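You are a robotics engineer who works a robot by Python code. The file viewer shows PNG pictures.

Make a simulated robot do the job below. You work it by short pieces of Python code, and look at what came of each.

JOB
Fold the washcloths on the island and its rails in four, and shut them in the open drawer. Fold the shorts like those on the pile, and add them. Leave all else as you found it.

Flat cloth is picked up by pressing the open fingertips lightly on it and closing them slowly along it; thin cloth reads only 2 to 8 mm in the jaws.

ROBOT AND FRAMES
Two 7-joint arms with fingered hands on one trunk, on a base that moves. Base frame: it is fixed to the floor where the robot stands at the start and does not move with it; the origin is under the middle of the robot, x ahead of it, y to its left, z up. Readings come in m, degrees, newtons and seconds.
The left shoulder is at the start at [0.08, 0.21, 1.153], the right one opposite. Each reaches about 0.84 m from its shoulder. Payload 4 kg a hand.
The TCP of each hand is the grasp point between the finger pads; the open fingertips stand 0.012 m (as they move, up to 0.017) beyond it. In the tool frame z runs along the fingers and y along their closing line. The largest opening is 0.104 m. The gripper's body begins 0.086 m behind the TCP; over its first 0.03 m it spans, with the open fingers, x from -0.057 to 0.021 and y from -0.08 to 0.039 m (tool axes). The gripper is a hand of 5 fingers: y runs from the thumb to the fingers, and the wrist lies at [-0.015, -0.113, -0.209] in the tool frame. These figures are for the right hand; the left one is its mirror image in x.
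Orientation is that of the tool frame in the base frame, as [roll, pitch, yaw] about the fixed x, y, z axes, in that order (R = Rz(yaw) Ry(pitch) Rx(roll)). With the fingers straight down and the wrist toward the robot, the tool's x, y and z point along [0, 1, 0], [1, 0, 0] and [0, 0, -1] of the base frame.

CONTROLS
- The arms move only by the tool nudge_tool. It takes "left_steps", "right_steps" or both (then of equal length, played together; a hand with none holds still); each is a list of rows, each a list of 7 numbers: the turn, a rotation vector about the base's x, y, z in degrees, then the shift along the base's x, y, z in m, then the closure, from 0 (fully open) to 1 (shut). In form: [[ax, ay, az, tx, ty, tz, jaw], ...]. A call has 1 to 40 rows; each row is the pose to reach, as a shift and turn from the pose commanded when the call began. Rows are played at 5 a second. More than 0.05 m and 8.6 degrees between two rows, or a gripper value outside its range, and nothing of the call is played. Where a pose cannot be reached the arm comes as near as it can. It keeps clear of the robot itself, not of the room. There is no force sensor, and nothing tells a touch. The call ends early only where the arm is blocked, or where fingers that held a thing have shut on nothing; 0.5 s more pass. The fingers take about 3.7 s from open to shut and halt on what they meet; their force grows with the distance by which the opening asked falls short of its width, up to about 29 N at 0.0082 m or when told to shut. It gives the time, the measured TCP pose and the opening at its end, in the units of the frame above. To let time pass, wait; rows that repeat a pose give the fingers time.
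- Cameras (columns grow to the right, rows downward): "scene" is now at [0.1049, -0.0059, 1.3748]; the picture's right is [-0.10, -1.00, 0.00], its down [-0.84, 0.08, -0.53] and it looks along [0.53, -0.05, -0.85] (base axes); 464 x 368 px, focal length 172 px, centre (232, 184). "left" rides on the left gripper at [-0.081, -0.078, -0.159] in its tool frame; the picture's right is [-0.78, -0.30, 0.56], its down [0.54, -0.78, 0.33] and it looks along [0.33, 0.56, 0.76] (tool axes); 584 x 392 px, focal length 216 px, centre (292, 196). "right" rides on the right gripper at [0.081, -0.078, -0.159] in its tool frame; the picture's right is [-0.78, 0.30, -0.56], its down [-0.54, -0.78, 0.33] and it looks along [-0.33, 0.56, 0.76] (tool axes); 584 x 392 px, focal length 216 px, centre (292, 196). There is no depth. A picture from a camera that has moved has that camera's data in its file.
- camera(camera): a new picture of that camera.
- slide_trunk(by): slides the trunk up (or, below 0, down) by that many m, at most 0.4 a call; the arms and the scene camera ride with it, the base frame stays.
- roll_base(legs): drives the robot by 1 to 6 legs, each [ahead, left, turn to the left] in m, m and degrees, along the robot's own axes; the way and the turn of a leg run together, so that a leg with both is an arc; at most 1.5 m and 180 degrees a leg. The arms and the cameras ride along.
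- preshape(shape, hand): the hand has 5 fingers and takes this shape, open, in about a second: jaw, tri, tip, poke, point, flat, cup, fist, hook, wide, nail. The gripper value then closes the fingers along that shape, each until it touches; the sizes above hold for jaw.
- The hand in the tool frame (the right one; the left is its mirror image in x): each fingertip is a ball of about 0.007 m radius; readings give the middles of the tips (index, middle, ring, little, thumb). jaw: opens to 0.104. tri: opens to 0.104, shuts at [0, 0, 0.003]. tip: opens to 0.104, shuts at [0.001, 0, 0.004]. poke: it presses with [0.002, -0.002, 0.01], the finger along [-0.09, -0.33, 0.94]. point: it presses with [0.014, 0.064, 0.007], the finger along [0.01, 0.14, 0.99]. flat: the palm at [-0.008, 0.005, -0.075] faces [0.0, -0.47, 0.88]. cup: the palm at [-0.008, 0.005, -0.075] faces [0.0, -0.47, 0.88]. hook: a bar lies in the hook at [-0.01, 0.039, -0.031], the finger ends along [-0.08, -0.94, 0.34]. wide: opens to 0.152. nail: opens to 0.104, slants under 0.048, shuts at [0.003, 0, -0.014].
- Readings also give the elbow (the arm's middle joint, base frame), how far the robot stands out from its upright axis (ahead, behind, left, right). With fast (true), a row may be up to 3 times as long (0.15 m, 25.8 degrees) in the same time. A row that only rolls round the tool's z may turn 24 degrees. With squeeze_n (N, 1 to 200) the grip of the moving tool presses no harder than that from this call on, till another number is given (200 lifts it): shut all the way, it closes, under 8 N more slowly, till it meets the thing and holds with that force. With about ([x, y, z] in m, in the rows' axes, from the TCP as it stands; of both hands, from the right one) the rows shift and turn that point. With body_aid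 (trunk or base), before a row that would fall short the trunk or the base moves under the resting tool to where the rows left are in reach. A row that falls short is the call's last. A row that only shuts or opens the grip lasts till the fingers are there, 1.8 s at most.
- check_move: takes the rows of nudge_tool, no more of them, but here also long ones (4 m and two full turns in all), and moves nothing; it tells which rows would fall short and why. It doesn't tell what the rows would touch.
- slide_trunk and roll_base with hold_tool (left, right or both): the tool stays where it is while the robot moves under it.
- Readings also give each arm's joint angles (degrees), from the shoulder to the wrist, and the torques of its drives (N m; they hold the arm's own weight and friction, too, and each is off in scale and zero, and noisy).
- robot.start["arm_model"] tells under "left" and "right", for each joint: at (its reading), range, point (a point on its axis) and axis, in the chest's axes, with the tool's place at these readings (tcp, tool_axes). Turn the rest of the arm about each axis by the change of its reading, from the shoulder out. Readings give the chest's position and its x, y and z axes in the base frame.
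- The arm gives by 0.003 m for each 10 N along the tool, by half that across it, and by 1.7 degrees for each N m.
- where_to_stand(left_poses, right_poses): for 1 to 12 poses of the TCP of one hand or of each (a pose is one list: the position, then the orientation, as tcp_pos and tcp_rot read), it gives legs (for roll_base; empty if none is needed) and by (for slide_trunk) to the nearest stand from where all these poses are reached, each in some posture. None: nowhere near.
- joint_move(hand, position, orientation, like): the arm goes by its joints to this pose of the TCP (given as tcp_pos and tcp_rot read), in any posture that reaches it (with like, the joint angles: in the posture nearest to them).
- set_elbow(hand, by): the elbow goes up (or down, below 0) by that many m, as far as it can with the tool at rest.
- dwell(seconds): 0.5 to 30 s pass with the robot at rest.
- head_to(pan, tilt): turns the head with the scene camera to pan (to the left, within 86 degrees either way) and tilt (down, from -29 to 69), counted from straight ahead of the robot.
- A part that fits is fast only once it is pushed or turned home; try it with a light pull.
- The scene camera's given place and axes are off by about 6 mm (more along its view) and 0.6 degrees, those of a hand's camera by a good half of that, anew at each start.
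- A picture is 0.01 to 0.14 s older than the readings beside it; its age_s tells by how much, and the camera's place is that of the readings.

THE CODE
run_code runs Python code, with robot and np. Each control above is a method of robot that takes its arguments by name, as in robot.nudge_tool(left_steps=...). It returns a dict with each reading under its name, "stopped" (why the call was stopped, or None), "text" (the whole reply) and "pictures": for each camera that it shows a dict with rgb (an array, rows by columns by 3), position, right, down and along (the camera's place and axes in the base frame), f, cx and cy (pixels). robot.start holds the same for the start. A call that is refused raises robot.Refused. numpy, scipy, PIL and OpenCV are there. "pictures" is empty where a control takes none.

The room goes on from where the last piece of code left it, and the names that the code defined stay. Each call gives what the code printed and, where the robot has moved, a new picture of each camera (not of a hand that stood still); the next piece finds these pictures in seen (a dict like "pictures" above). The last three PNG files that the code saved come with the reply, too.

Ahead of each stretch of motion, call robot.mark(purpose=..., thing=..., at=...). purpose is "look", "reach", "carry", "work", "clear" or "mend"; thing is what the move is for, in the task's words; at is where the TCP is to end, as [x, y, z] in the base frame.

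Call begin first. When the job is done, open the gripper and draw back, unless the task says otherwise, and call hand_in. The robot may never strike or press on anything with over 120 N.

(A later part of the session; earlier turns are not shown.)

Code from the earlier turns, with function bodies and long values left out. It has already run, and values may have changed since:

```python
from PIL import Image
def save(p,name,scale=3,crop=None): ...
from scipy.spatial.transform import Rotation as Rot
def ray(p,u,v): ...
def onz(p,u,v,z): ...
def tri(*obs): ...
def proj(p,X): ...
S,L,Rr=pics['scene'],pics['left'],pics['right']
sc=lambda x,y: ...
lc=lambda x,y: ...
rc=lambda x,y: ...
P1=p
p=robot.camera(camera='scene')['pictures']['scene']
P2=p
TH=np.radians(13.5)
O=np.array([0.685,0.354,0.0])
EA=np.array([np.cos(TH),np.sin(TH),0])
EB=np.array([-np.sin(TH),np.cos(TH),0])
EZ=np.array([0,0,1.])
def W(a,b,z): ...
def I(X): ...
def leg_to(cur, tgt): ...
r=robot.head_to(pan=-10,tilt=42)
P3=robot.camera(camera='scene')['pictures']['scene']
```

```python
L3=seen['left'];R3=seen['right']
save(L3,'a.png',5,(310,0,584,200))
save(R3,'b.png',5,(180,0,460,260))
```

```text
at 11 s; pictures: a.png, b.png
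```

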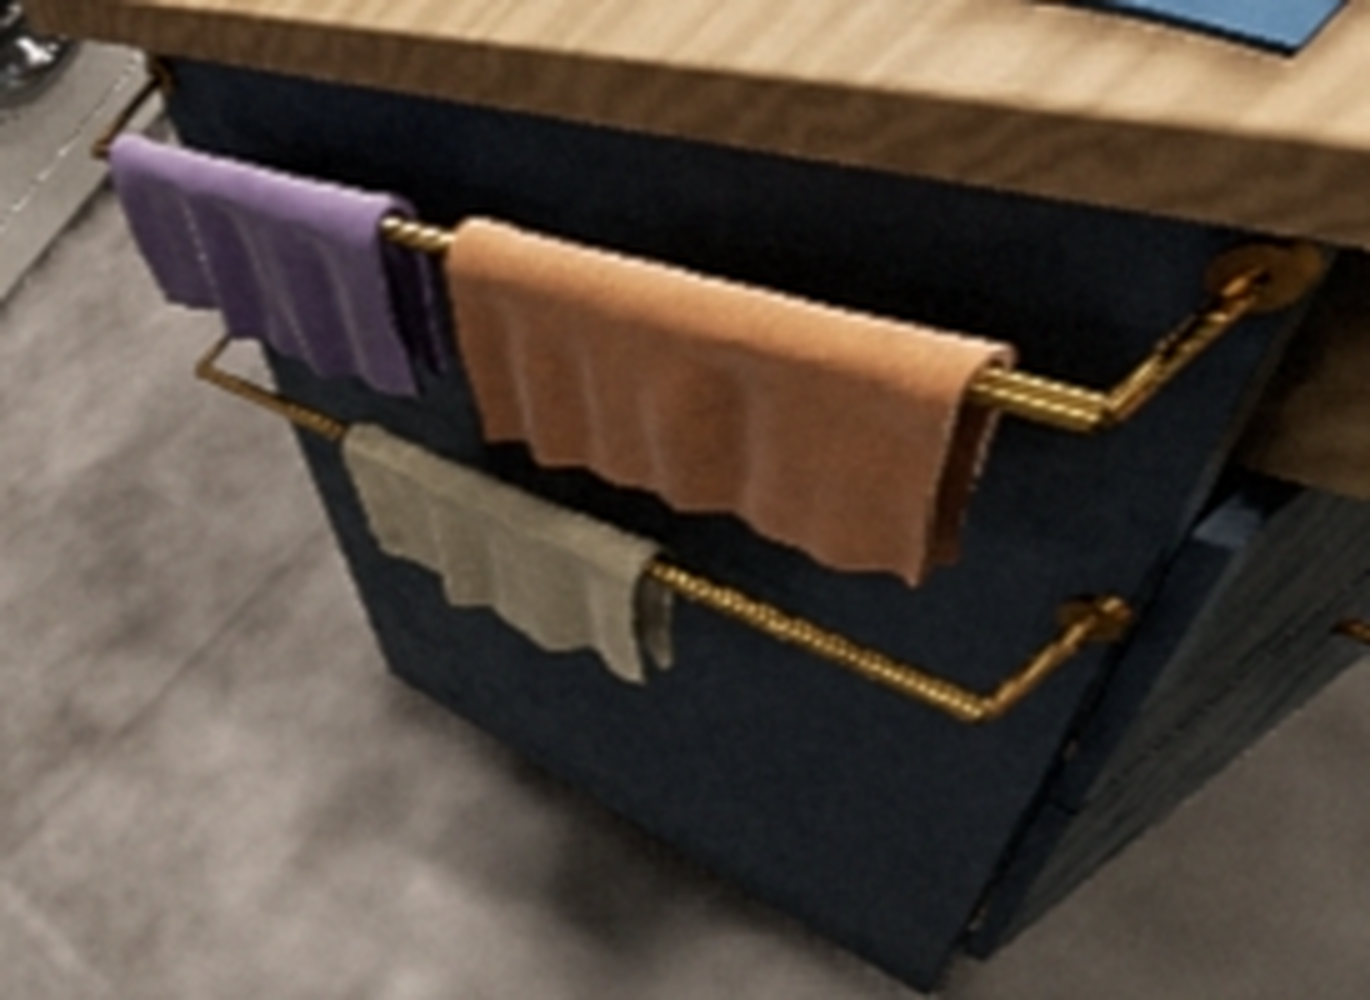

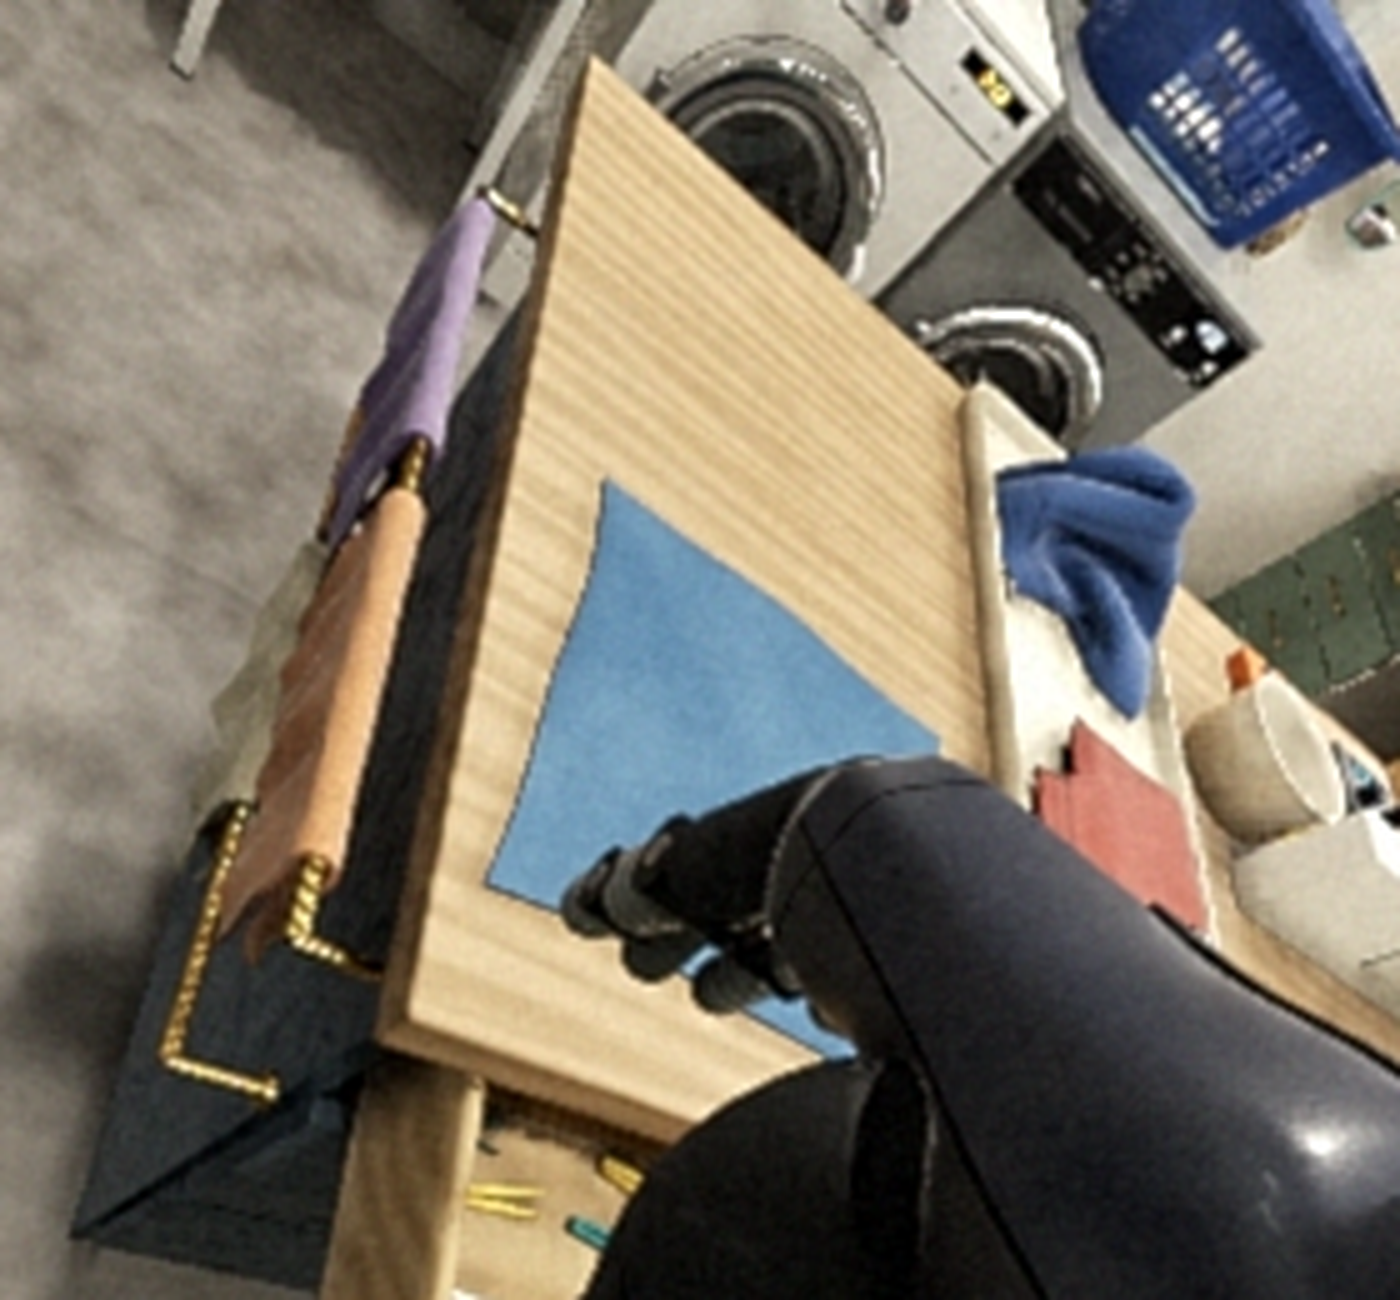

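```python
l=lambda x,y:(L3,310+x/5,y/5)
q=lambda x,y:(R3,180+x/5,y/5)
def T(n,*o):
    x,e=tri(*o); print(n,x,'isl',I(x).round(3),e); return x
T('up rail near corner',l(1105,415),q(296,938))
T('up rail far corner',l(100,152),q(483,192))
T('low rail near corner',l(982,713),q(168,1058))
T('low rail near mount',l(1095,612),q(272,1090))
T('orange near top',l(995,350),q(318,858))
T('orange far top',l(470,222),q(408,490))
T('orange near front bottom',l(918,586),q(220,935))
T('orange near back bottom',l(955,562),q(255,962))
T('purple near top',l(395,200),q(425,437))
T('purple far top',l(125,137),q(478,200))
T('purple near bottom',l(417,397),q(328,548))
T('beige near top',l(655,545),q(235,800))
T('body foot',l(935,995),q(75,1238))
T('cloth NL',l(1297,50),q(487,885))
T('isl NL',q(408,1020),(P3,781/3,668/3))
T('isl FL',q(592,55),(P3,628/3,438/3))
T('cloth FL',q(606,479),(P3,718/3,522/3),sc(151,333))
T('cloth NL',l(1297,50),q(487,885),sc(133,472),lc(529,356))
T('cloth FR',(P3,838/3,498/3),sc(371,308),lc(652,7))
```

```text
up rail near corner [0.7378 0.393  0.816 ] isl [0.06  0.026 0.816] [0.0, 0.0]
up rail far corner [1.3321 0.5412 0.8215] isl [0.673 0.031 0.822] [0.0033, 0.0033]
low rail near corner [0.7382 0.3947 0.6116] isl [0.061 0.027 0.612] [0.0006, 0.0006]
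low rail near mount [0.7566 0.3287 0.6063] isl [ 0.064 -0.041  0.606] [0.001, 0.001]
orange near top [0.772  0.4047 0.8344] isl [0.096 0.029 0.834] [0.0023, 0.0023]
orange far top [1.002  0.4655 0.8424] isl [0.334 0.034 0.842] [0.0008, 0.0008]
orange near front bottom [0.772  0.4149 0.7103] isl [0.099 0.039 0.71 ] [0.0024, 0.0024]
orange near back bottom [0.7809 0.3888 0.6907] isl [0.101 0.011 0.691] [0.0013, 0.0013]
purple near top [1.0552 0.4747 0.8388] isl [0.388 0.031 0.839] [0.0004, 0.0004]
purple far top [1.2738 0.5353 0.8472] isl [0.615 0.039 0.847] [0.0013, 0.0013]
purple near bottom [1.0576 0.4885 0.7152] isl [0.394 0.044 0.715] [0.0036, 0.0036]
beige near top [0.8993 0.4462 0.6526] isl [0.23  0.04  0.653] [0.0046, 0.0046]
body foot [0.7411 0.3282 0.055 ] isl [ 0.049 -0.038  0.055] [0.0005, 0.0005]
cloth NL [0.7615 0.3462 0.9017] isl [ 0.073 -0.025  0.902] [0.0005, 0.0005]
isl NL [0.7361 0.3277 0.811 ] isl [ 0.044 -0.038  0.811] [0.0014, 0.0014]
isl FL [1.4008 0.5329 0.9108] isl [0.738 0.007 0.911] [0.0032, 0.0032]
cloth FL [1.0431 0.381  0.904 ] isl [ 0.355 -0.057  0.904] [0.0018, 0.0022, 0.0018]
cloth NL [0.7634 0.3452 0.901 ] isl [ 0.074 -0.027  0.901] [0.0007, 0.0016, 0.0054, 0.004]
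cloth FR [1.0825 0.1048 0.901 ] isl [ 0.328 -0.335  0.901] [0.0017, 0.0022, 0.0007]
at 11 s; pictures: none, as the robot has not moved
```

```python
def twist(cur,tgt):
    loc,dh=leg_to(cur,tgt); t=np.radians(dh)
    if abs(t)<1e-4: return [float(loc[0]),float(loc[1]),float(dh)]
    V=np.array([[np.sin(t),-(1-np.cos(t))],[1-np.cos(t),np.sin(t)]])/t
    v=np.linalg.solve(V,loc); return [float(v[0]),float(v[1]),float(dh)]
cur=r['robot x, y, heading']
tg=[0.50,0.88,-22]
lg=twist(cur,tg); print(lg)
robot.mark(purpose="look",thing="back of the island, for more rails",at=list(W(0.75,0.17,1.1)))
r=robot.roll_base(legs=[lg])
print(r['robot x, y, heading'],r['stopped'])
```

```text
[0.3203792686553059, 0.3640359534781409, -22.0]
[0.5002, 0.8737, -22.0] None
at 15 s; pictures: scene, right, left
```

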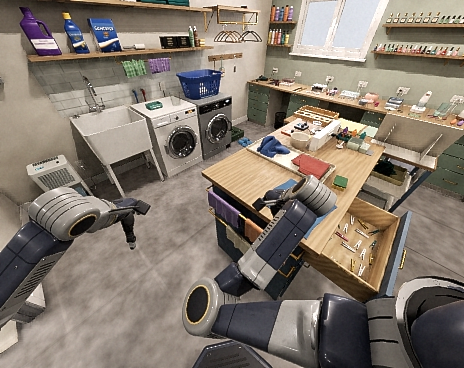

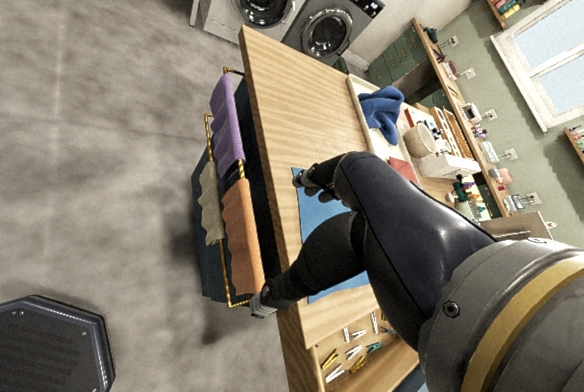

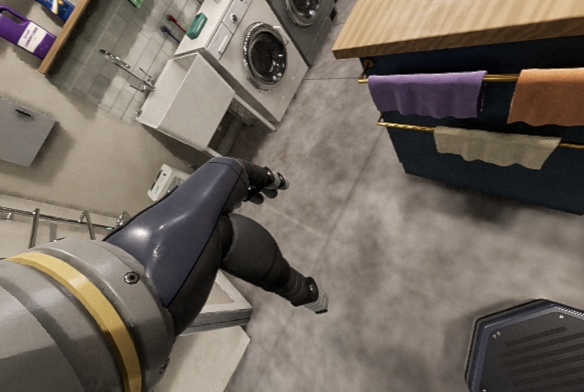

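```python
L4=seen['left'];R4=seen['right'];P4=seen['scene']
cur=r['robot x, y, heading']
tg=list(W(0.86,0.58,0)[:2])+[-76.5]
lg=twist(cur,tg); print(lg)
r=robot.roll_base(legs=[lg])
print(r['robot x, y, heading'],r['stopped'])
P5=robot.camera(camera='scene')['pictures']['scene']
save(P5,'a.png',3)
```

```text
[0.4076744132756976, 0.8630510285753649, -54.5]
[1.3765, 1.1066, -78.0] None
at 20 s; pictures: scene, right, left, a.png
```

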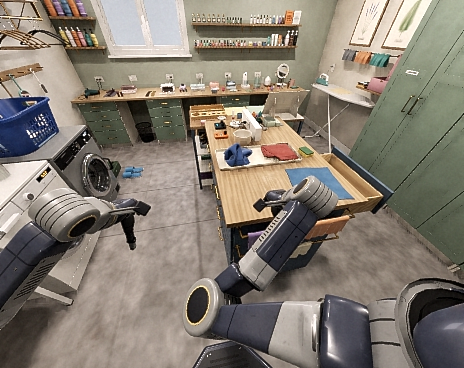

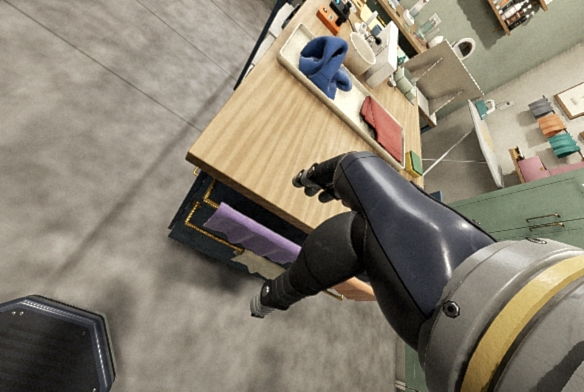

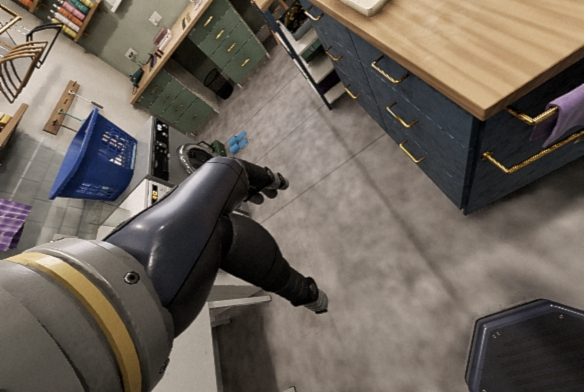

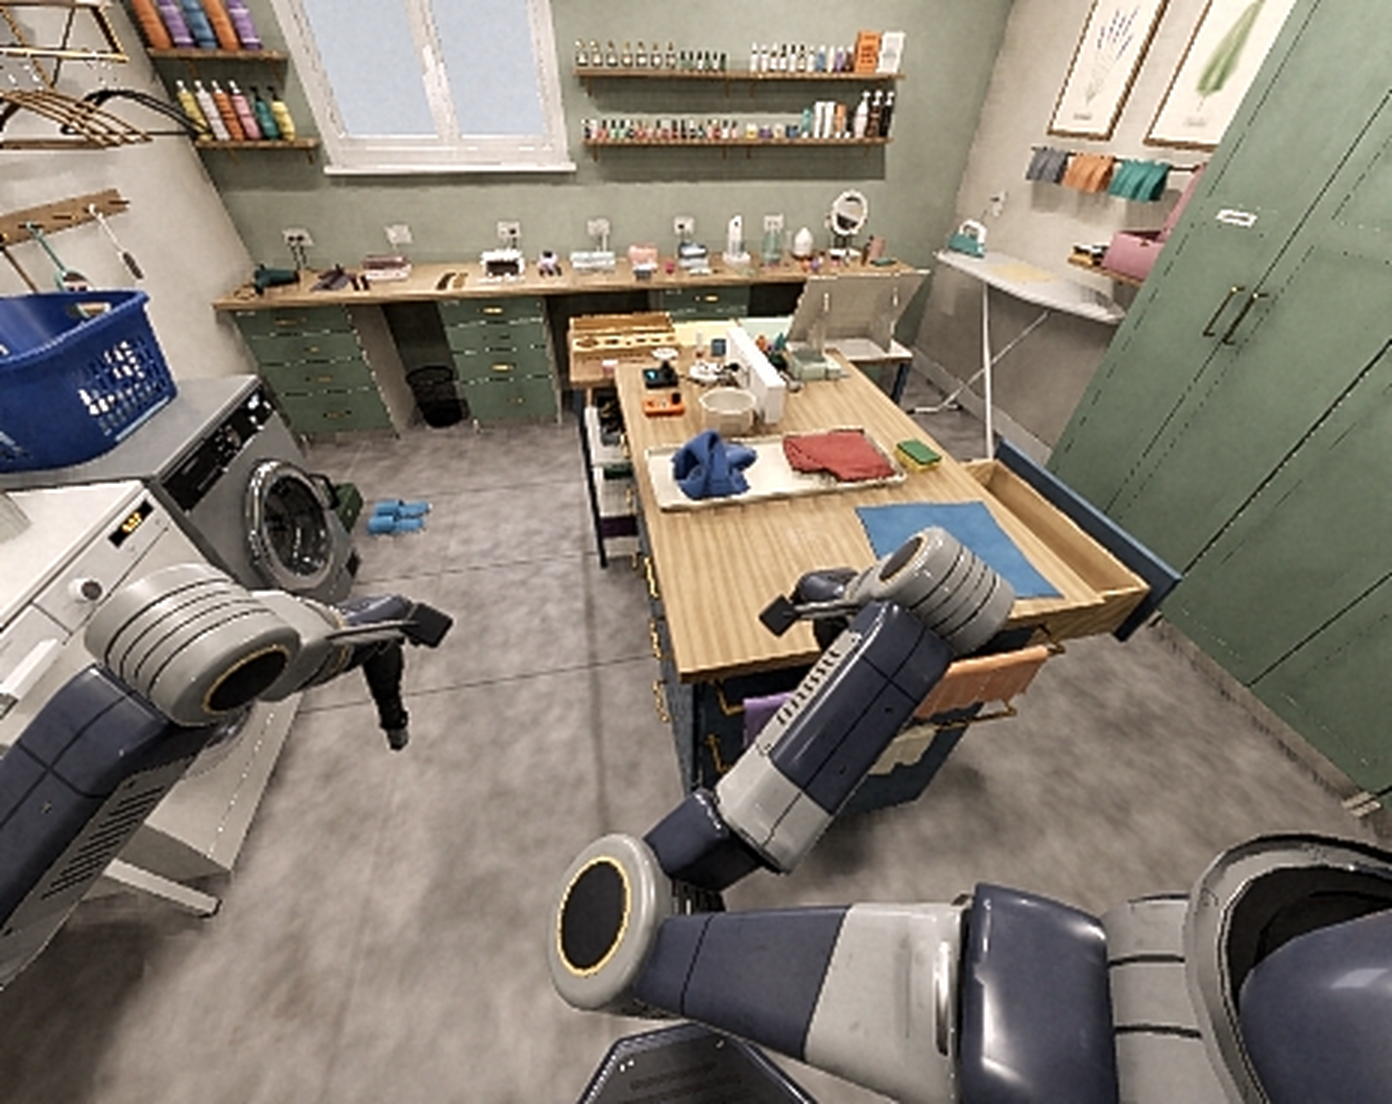

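```python
L5=seen['left'];R5=seen['right']
save(R5,'a.png',7,(260,10,440,190))
save(P5,'b.png',12,(205,125,325,185))
save(R4,'c.png',7,(330,60,470,200))
```

```text
at 20 s; pictures: a.png, b.png, c.png
```

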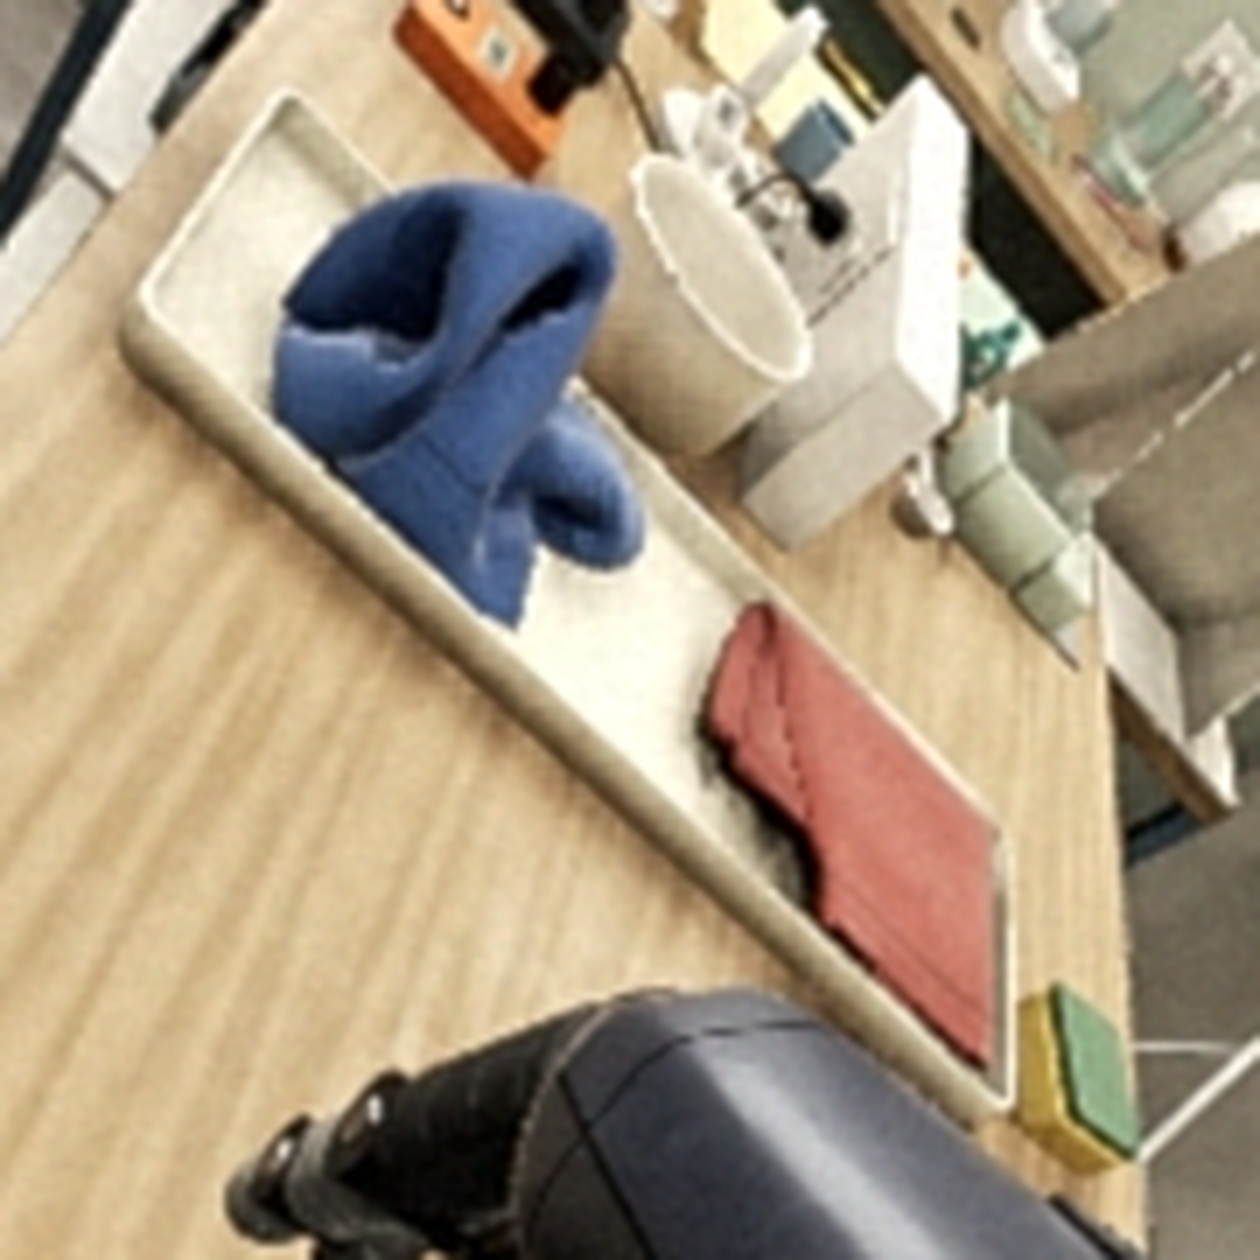

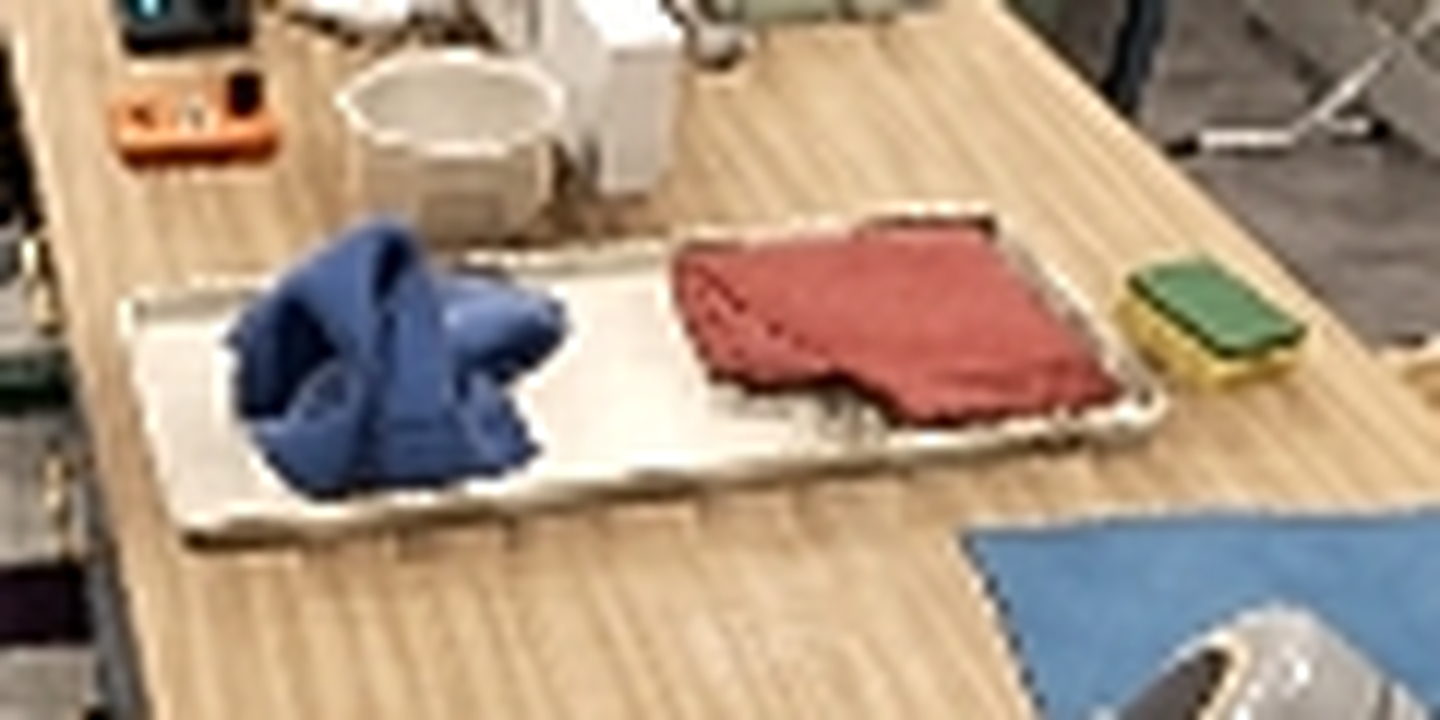

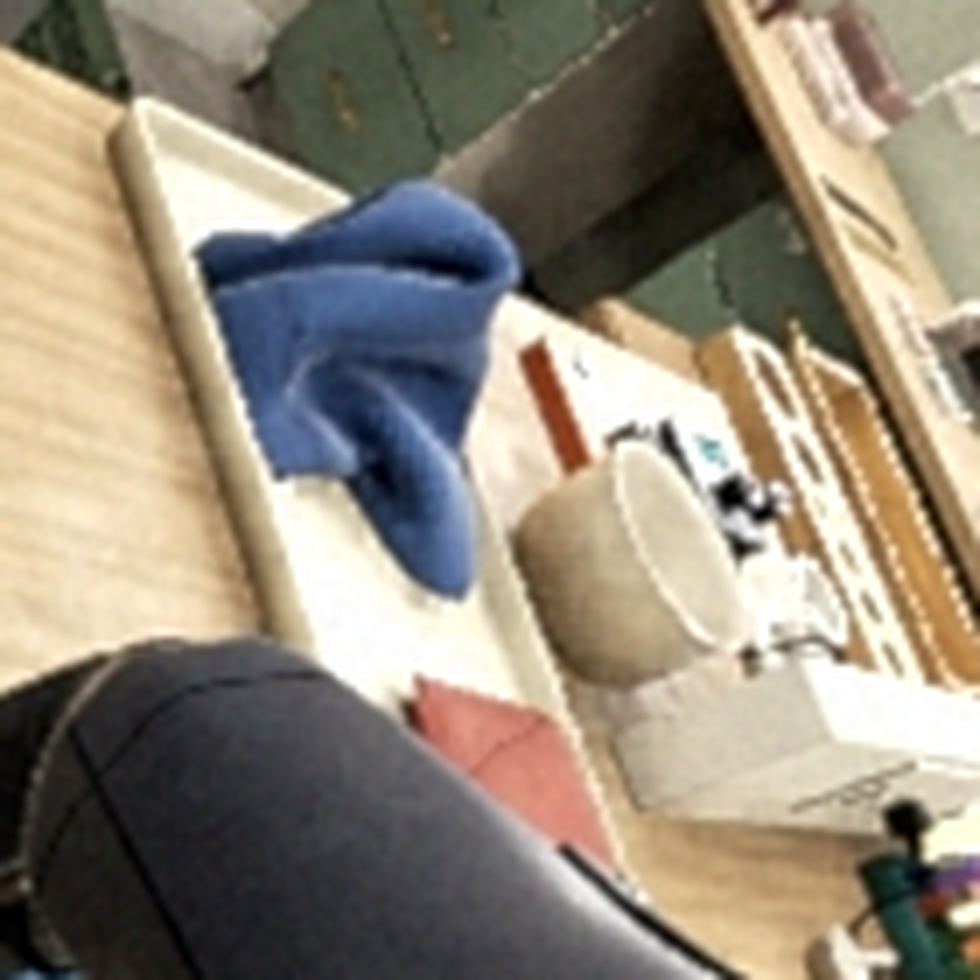

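```python
# work frame T: X away from the robot across the island's left edge, Y to the robot's left (toward the back of the island)
EX=-EB; EY=EA; RT=np.array([EX,EY,EZ]).T
def B(X,Y=None,Z=None):
    v=np.array(X,float) if Y is None else np.array([X,Y,Z],float)
    return O+RT@v
def Tt(P): return RT.T@(np.array(P,float)-O)
cur=r['robot x, y, heading']
tg=list(B(-0.43,0.22,0)[:2])+[-76.5]
lg=twist(cur,tg); print(lg)
robot.mark(purpose="reach",thing="blue washcloth",at=list(B(0.02,0.22,1.1)))
r=robot.roll_base(legs=[lg])
r=robot.head_to(pan=0,tilt=52)
print(r['text'])
print(Tt(r['robot x, y, heading'][:2]+[0]) if isinstance(r['robot x, y, heading'],list) else Tt(np.r_[r['robot x, y, heading'][:2],0]))
```

```text
[0.14859172564359552, -0.6262113613758604, 1.5]
time: 24.9
left_tcp_pos: [1.1023, 0.4267, 1.1234]
left_tcp_rot: [-179.9, 0.1, 12.9]
left_opening: 0.1037
left_shape: jaw
left_fingertips: [[-0.0063, 0.0578, 0.0034], [0.0112, 0.0591, 0.0037], [0.0279, 0.06, 0.0001], [0.0433, 0.0574, -0.0189], [-0.0006, -0.0587, 0.0015]]
left_joint angles: [55.8, 60.2, -67.9, 121.5, 42.9, -97.8, 43.9]
left_joint torques: [0.28, 7.85, 2.7, 1.33, -0.59, 0.53, -0.02]
left_elbow: [1.27, 0.717, 1.167]
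right_tcp_pos: [0.6968, 0.346, 1.1006]
right_tcp_rot: [-179.9, 0.1, 12.9]
right_opening: 0.1037
right_shape: jaw
right_fingertips: [[0.0066, 0.058, 0.0032], [-0.0114, 0.0583, 0.0039], [-0.0272, 0.0592, 0.0001], [-0.0433, 0.0563, -0.0189], [-0.0004, -0.0587, 0.0019]]
right_joint angles: [-54.3, 56.1, 73.2, 123.9, -36.4, -97.7, -47.6]
right_joint torques: [0.38, 7.0, -4.5, 1.8, 0.39, 0.86, 0.03]
right_elbow: [0.849, 0.621, 1.151]
trunk travel left (down, up): [-0.698, 0.142]
robot x, y, heading: [0.7977, 0.8248, -77.2]
stands out: [0.53, 0.27, 0.51, 0.3]
chest position: [0.8039, 0.8209, 1.3228]
chest axes: [[0.2232, -0.9748, -0.0023], [0.9748, 0.2232, -0.0009], [0.0014, -0.002, 1.0]]
head pan, tilt: [0.1, 52.0]
[-0.4315  0.2195  0.    ]
at 25 s; pictures: scene, right, left
```

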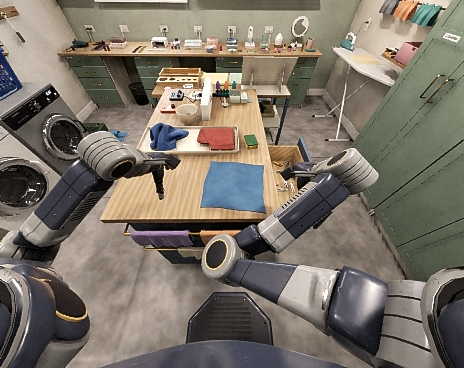

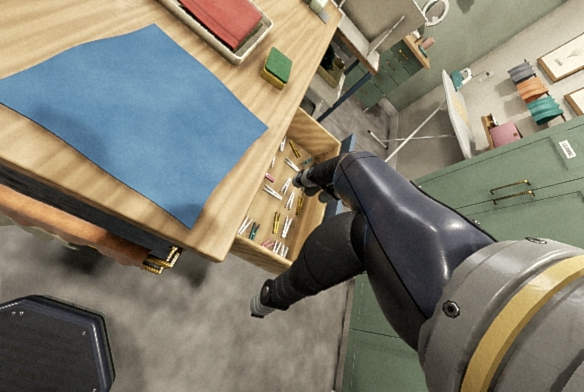

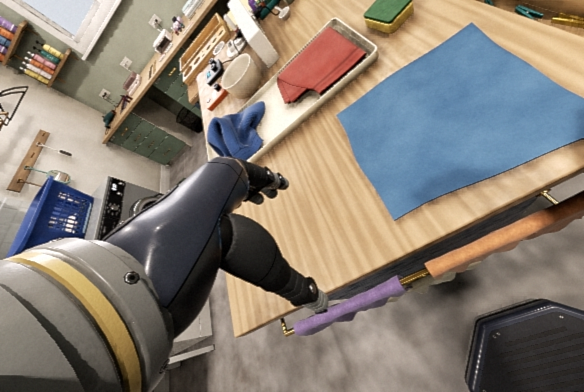

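```python
import cv2
from PIL import ImageDraw
def ortho(p,z=0.9,xr=(-0.08,0.62),yr=(-0.1,0.8),ppm=1400,grid=0.05,name=None):
    # image up = +X, image left = +Y
    H=int((xr[1]-xr[0])*ppm);Wd=int((yr[1]-yr[0])*ppm)
    X=xr[1]-(np.arange(H)+.5)/ppm;Y=yr[1]-(np.arange(Wd)+.5)/ppm
    XX,YY=np.meshgrid(X,Y,indexing='ij')
    P=O+XX[...,None]*EX+YY[...,None]*EY+z*EZ-np.array(p['position'])
    d=P@np.array(p['along'])
    u=p['cx']+p['f']*(P@np.array(p['right']))/d-0.5; v=p['cy']+p['f']*(P@np.array(p['down']))/d-0.5
    u[d<0.02]=-99
    im=cv2.remap(np.asarray(p['rgb']).astype('uint8'),u.astype('float32'),v.astype('float32'),cv2.INTER_CUBIC)
    raw=im.copy()
    im=Image.fromarray(im); dr=ImageDraw.Draw(im,'RGBA')
    if grid:
        for x in np.arange(np.ceil(xr[0]/grid)*grid,xr[1],grid):
            yy=(xr[1]-x)*ppm; dr.line([(0,yy),(Wd,yy)],fill=(0,0,0,70)); dr.text((2,yy-12),'%.2f'%x,fill=(255,0,0,255))
        for y in np.arange(np.ceil(yr[0]/grid)*grid,yr[1],grid):
            xx=(yr[1]-y)*ppm; dr.line([(xx,0),(xx,H)],fill=(0,0,0,70)); dr.text((xx+2,2),'%.2f'%y,fill=(255,0,0,255))
    if name: im.save(name)
    return im,raw
P6,L6,R6=seen['scene'],seen['left'],seen['right']
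ortho(P6,name='a.png');ortho(L6,name='b.png');ortho(R6,name='c.png')
```

```text
at 25 s; pictures: a.png, b.png, c.png
```

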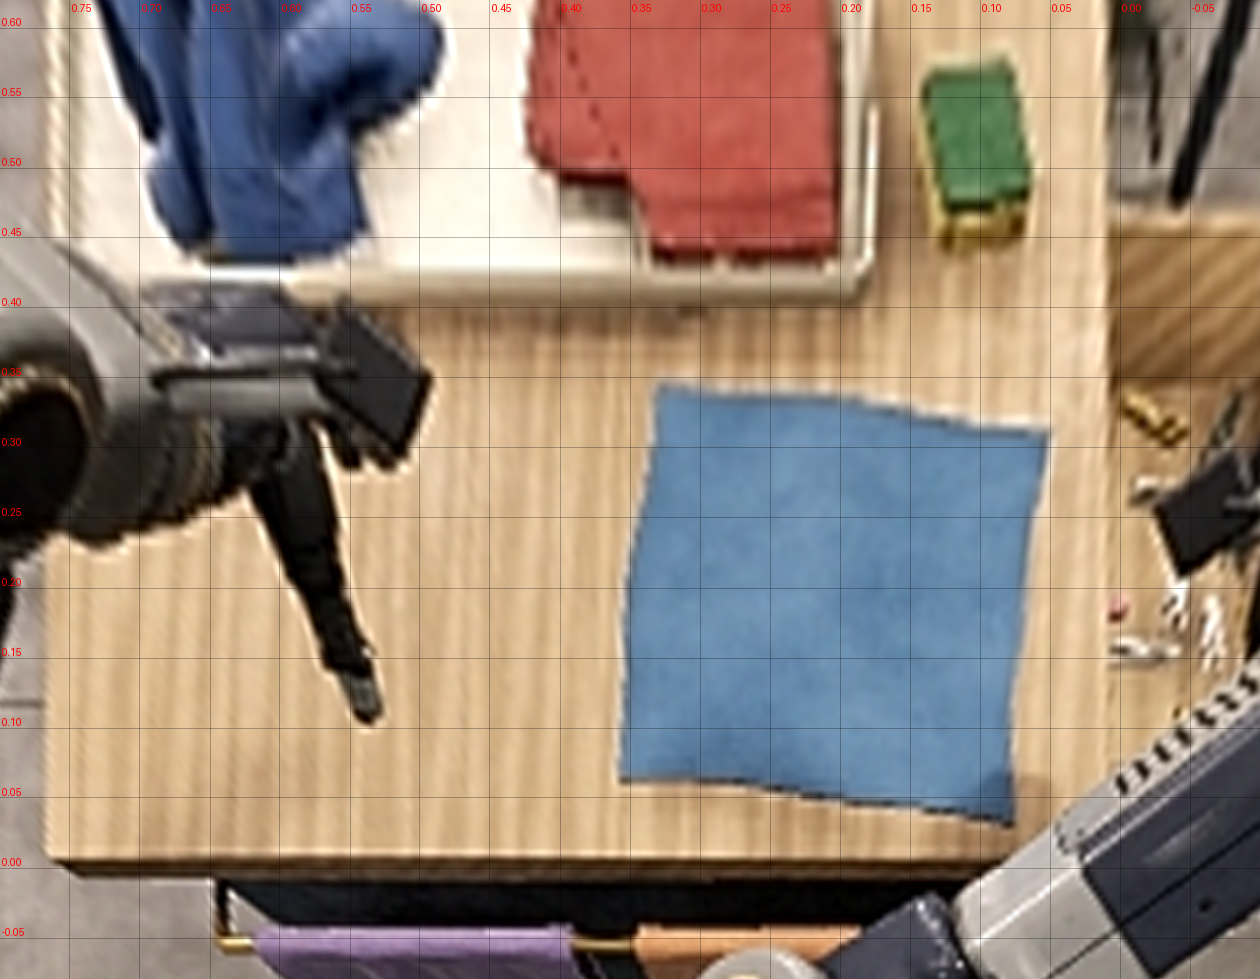

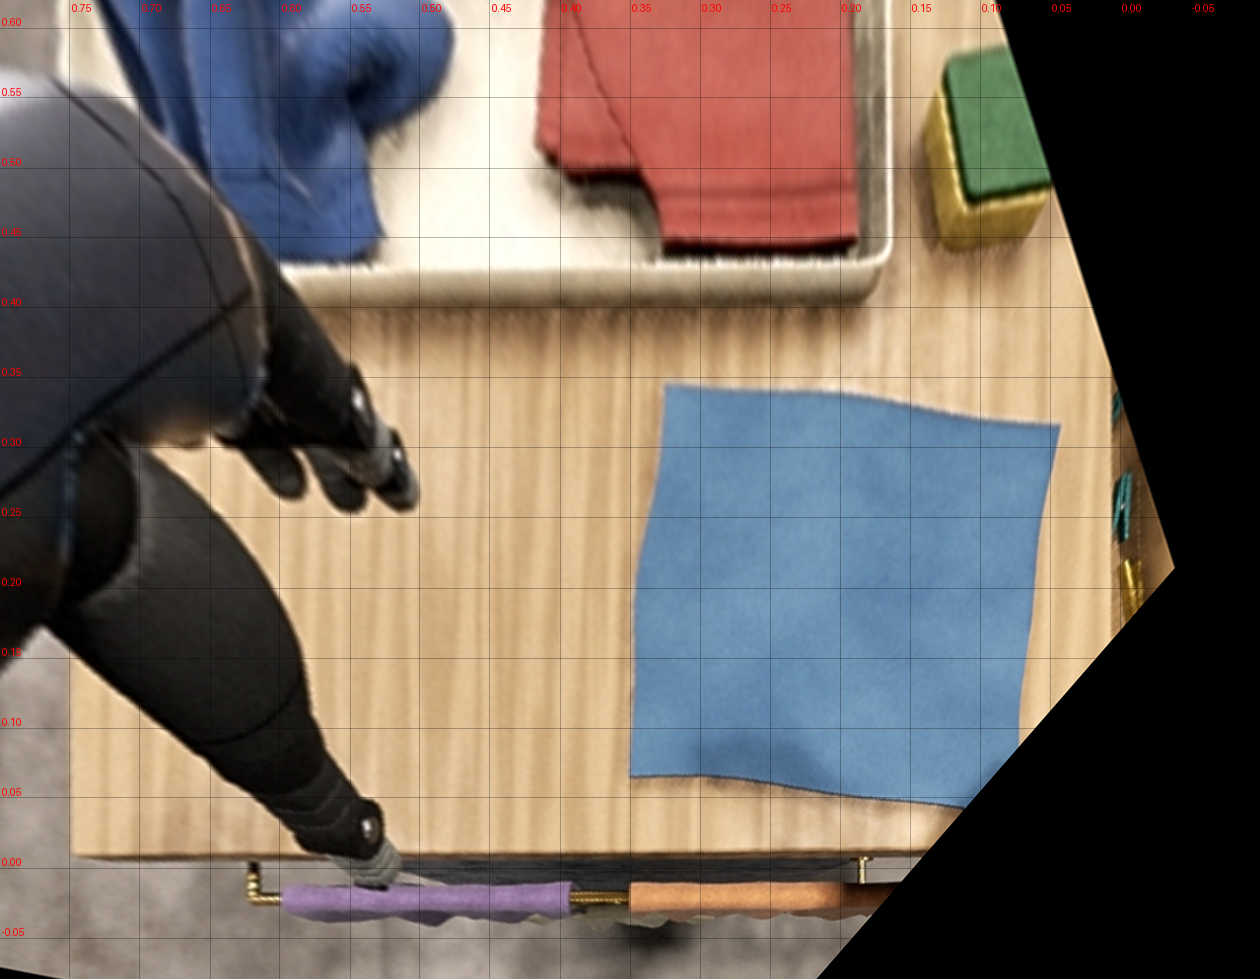

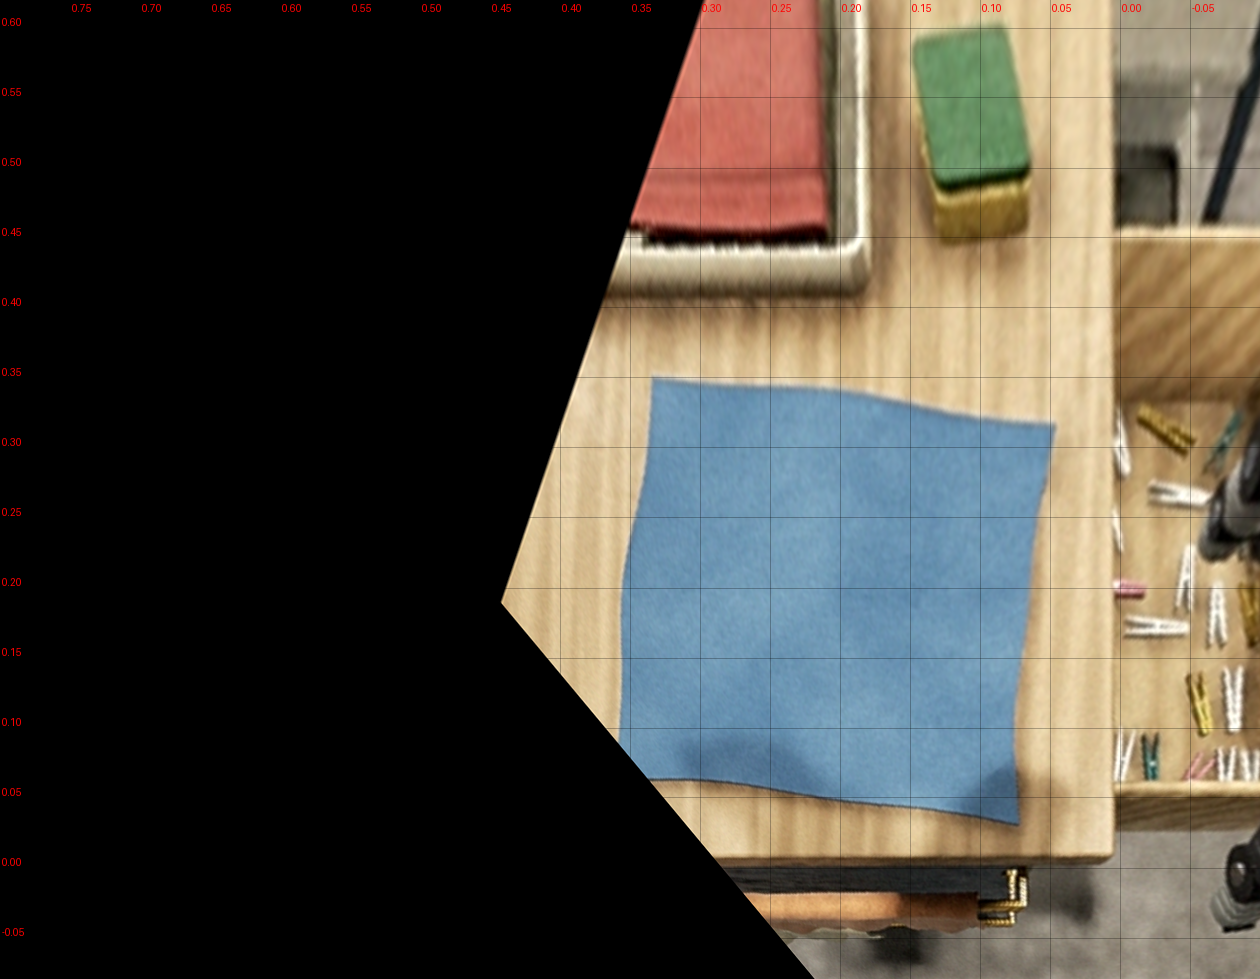

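```python
from scipy.spatial.transform import Slerp
from scipy.interpolate import PchipInterpolator
R0=np.array([[0,1,0],[1,0,0],[0,0,-1.]]).T   # tool axes in T frame (standard)
def ori(yaw=0,tilt=0,roll=0):
    # tilt>0: fingers point away along the hand's own heading; roll>0: fingers point to the hand's left
    return Rot.from_matrix(Rot.from_euler('z',yaw,degrees=True).as_matrix()@Rot.from_euler('y',-tilt,degrees=True).as_matrix()@Rot.from_euler('x',roll,degrees=True).as_matrix()@R0)
RTr=Rot.from_matrix(RT)
def rpy(RinT): return (RTr*RinT).as_euler('xyz',degrees=True).tolist()
def jaw(op): return float(np.clip(1-op/0.104,0,1))
CMD={}
def meas(r,h): return Tt(r[h+'_tcp_pos']),RTr.inv()*Rot.from_euler('xyz',r[h+'_tcp_rot'],degrees=True)
def sync(r,hands=('left','right')):
    for h in hands:
        p,R=meas(r,h); j=CMD[h][2] if h in CMD else 0.0
        CMD[h]=(p,R,j)
LAST=r; sync(r)
def path(h,wps,start=None):
    # wps: (pos or None, rot or None, jaw or None, rows); smooth monotone spline through them
    p,R,j=start or CMD[h]; ts=[0];P=[p];Rs=[R];J=[j]
    for w in wps:
        P.append(np.array(w[0],float) if w[0] is not None else P[-1]); Rs.append(w[1] if w[1] is not None else Rs[-1]); J.append(w[2] if w[2] is not None else J[-1]); ts.append(ts[-1]+w[3])
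    ts=np.array(ts,float);P=np.array(P);t=np.arange(1,int(ts[-1])+1)
    te=np.r_[ts[0]-1,ts,ts[-1]+1]
    Pi=PchipInterpolator(te,np.vstack([P[0],P,P[-1]]))(t)
    Ri=Slerp(ts,Rot.concatenate(Rs))(t); Ji=np.interp(t,ts,J)
    return [(Pi[i],Ri[i],float(Ji[i])) for i in range(len(t))]
def rows(h,seq):
    p0,Rc,_=CMD[h]
    return [list(map(float,np.r_[RT@((R*Rc.inv()).as_rotvec(degrees=True)),RT@(p-p0),j])) for p,R,j in seq]
def densify(seqs):
    n=len(next(iter(seqs.values()))); out={h:[] for h in seqs}; prev={h:CMD[h] for h in seqs}
    for i in range(n):
        k=1
        for h in seqs:
            a,b=prev[h],seqs[h][i]
            k=max(k,int(np.ceil(np.linalg.norm(b[0]-a[0])/0.047)),int(np.ceil(np.degrees((b[1]*a[1].inv()).magnitude())/8.2)))
        for h in seqs:
            a,b=prev[h],seqs[h][i]; rv=(b[1]*a[1].inv()).as_rotvec()
            for m in range(1,k+1):
                s=m/k; out[h].append((a[0]+(b[0]-a[0])*s,Rot.from_rotvec(rv*s)*a[1],a[2]+(b[2]-a[2])*s))
            prev[h]=b
    return out
def show(r,hands=('left','right')):
    for h in hands:
        p,R=meas(r,h); c=CMD[h]
        print(h,'T',p.round(4),'err mm',((p-c[0])*1000).round(1),'rot err',(R*c[1].inv()).as_rotvec(degrees=True).round(1),'open',r[h+'_opening'],'q',np.array(r[h+'_joint angles']).round(0),'elbow',Tt(r[h+'_elbow']).round(2))
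def play(seqs,quiet=False,**kw):
    global LAST
    n=max(len(s) for s in seqs.values())
    seqs={h:s+[s[-1]]*(n-len(s)) for h,s in seqs.items()}
    if not kw.get('fast'): seqs=densify(seqs)
    n=len(next(iter(seqs.values())))
    for i in range(0,n,40):
        r=robot.nudge_tool(**{h+'_steps':rows(h,s[i:i+40]) for h,s in seqs.items()},**kw); LAST=r
        for h,s in seqs.items(): CMD[h]=s[i:i+40][-1]
        if r['stopped']:
            print('STOPPED',r['stopped']); show(r,seqs.keys()); sync(r,seqs.keys()); raise RuntimeError('stopped')
    if not quiet: show(r,seqs.keys())
    return r
def go(left=None,right=None,**kw):
    return play({h:path(h,w) for h,w in (('left',left),('right',right)) if w},**kw)
def check(left=None,right=None):
    a={}
    for h,w in (('left',left),('right',right)):
        if w:
            p,R,j=CMD[h]; s=[]
            for x in w:
                p=np.array(x[0],float) if x[0] is not None else p; R=x[1] if x[1] is not None else R; s.append((p,R,j))
            a[h+'_steps']=rows(h,s)
    print(robot.check_move(**a)['text'])
def mark(purpose,thing,p): robot.mark(purpose=purpose,thing=thing,at=[float(x) for x in B(p)])
def cam(n): return robot.camera(camera=n)['pictures'][n]
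def tips(r,h):
    p,R=meas(r,h); return p+R.apply(np.array(r[h+'_fingertips']))
show(r)
check(left=[((0.08,0.33,0.915),ori(-6)),((0.2,0.32,1.0),ori(-6,10)),((0.30,0.305,0.925),ori(-6,15)),((0.33,0.305,0.925),ori(-6,0))])
```

```text
left T [0.0267 0.4227 1.1234] err mm [0. 0. 0.] rot err [0. 0. 0.] open 0.1037 q [ 56.  60. -68. 122.  43. -98.  44.] elbow [-0.22  0.65  1.17]
right T [0.0105 0.0096 1.1006] err mm [0. 0. 0.] rot err [0. 0. 0.] open 0.1037 q [-54.  56.  73. 124. -36. -98. -48.] elbow [-0.22  0.22  1.15]
every row is in reach
left fingertips at the last pose, as now bent (base frame): [[1.059, 0.047, 0.923], [1.076, 0.048, 0.922], [1.093, 0.05, 0.926], [1.108, 0.054, 0.945], [1.05, 0.164, 0.924]]
at 25 s; pictures: scene
```

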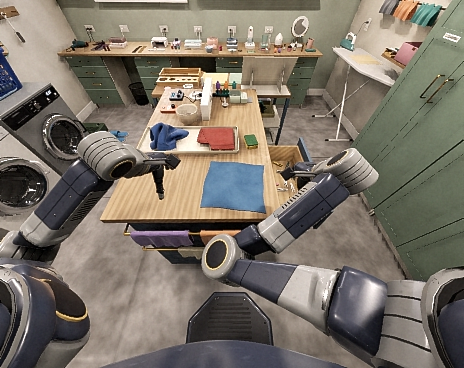

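```python
cNR=np.array([0.031,0.073]);cNL=np.array([0.063,0.354]);cFL=np.array([0.345,0.329]);cFR=np.array([0.314,0.046])
e=(cNL-cNR)/np.linalg.norm(cNL-cNR); u=np.array([e[1],-e[0]])
OP=0.034; half=OP/2+0.007
gR=cNR+e*0.022+u*(0.006+half); gL=cNL-e*0.022+u*(0.006+half+0.003)
print(gR,gL)
mark('reach','blue washcloth, near corners',[*gR,0.915])
r=robot.joint_move(hand='right',position=B(gR[0]-0.01,gR[1]-0.02,1.04).tolist(),orientation=rpy(ori(-6)),like=[50,55,-60,115,40,-95,40])
sync(r,['right']); show(r)
r=go(left=[((*gL,0.96),ori(-6),jaw(OP),10),((*gL,0.93),None,None,4)],right=[((*gR,0.96),ori(-6),jaw(OP),10),((*gR,0.93),None,None,4)])
print(r['left_fingertips'],r['right_fingertips'])
print(tips(r,'left'),tips(r,'right'))
```

```text
[0.0633 0.0915] [0.0933 0.3284]
left T [0.0266 0.4219 1.1235] err mm [-0.1 -0.8  0.1] rot err [0. 0. 0.] open 0.1037 q [ 56.  60. -68. 122.  43. -98.  44.] elbow [-0.22  0.65  1.17]
right T [0.0533 0.0718 1.0399] err mm [0. 0. 0.] rot err [0. 0. 0.] open 0.1037 q [ 44.  46. -76. 112.  19. -93.  50.] elbow [-0.22 -0.15  1.11]
left T [0.0924 0.3274 0.9306] err mm [-0.9 -1.   0.6] rot err [-0.2  0.1 -0. ] open 0.0335 q [ 43.  43. -88.  94.  18. -67.  47.] elbow [-0.21  0.59  1.1 ]
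right T [0.0636 0.0913 0.9306] err mm [ 0.3 -0.2  0.6] rot err [ 0.4  0.1 -0.2] open 0.0338 q [ 48.  35. -87. 100.   7. -76.  52.] elbow [-0.25 -0.13  1.08]
[[-0.0061, 0.024, 0.0041], [0.0111, 0.0246, 0.0045], [0.0262, 0.0248, -0.0003], [0.0432, 0.027, -0.0113], [0.0007, -0.0236, 0.0034]] [[0.0061, 0.0243, 0.0045], [-0.0111, 0.023, 0.0032], [-0.027, 0.0251, 0.0], [-0.0427, 0.026, -0.0126], [0.0007, -0.0258, 0.0033]]
[[0.1156 0.3188 0.9265]
 [0.118  0.3358 0.926 ]
 [0.1198 0.3508 0.9308]
 [0.1238 0.3676 0.9417]
 [0.069  0.3305 0.9272]] [[0.0884 0.0948 0.9261]
 [0.0852 0.0778 0.9273]
 [0.0856 0.0617 0.9304]
 [0.0848 0.0459 0.9429]
 [0.038  0.0948 0.9274]]
at 34 s; pictures: scene, right, left
```

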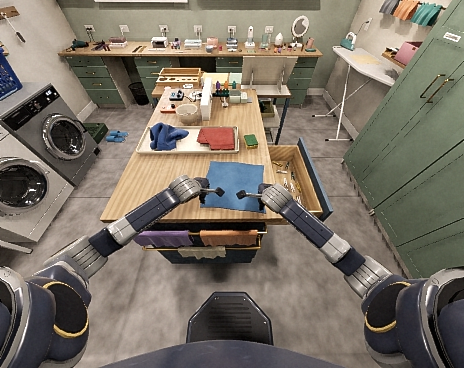

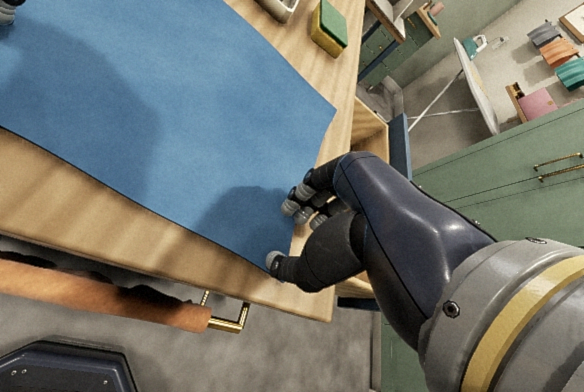

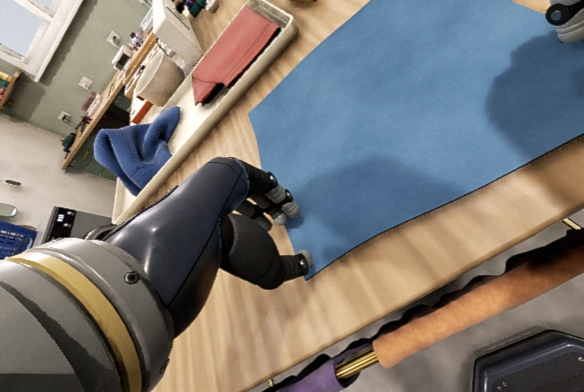

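```python
L7,R7=seen['left'],seen['right']
ortho(L7,0.903,(-0.02,0.4),(0,0.42),2200,0.02,'a.png');ortho(R7,0.903,(-0.02,0.4),(0,0.42),2200,0.02,'b.png')
```

```text
at 34 s; pictures: a.png, b.png
```

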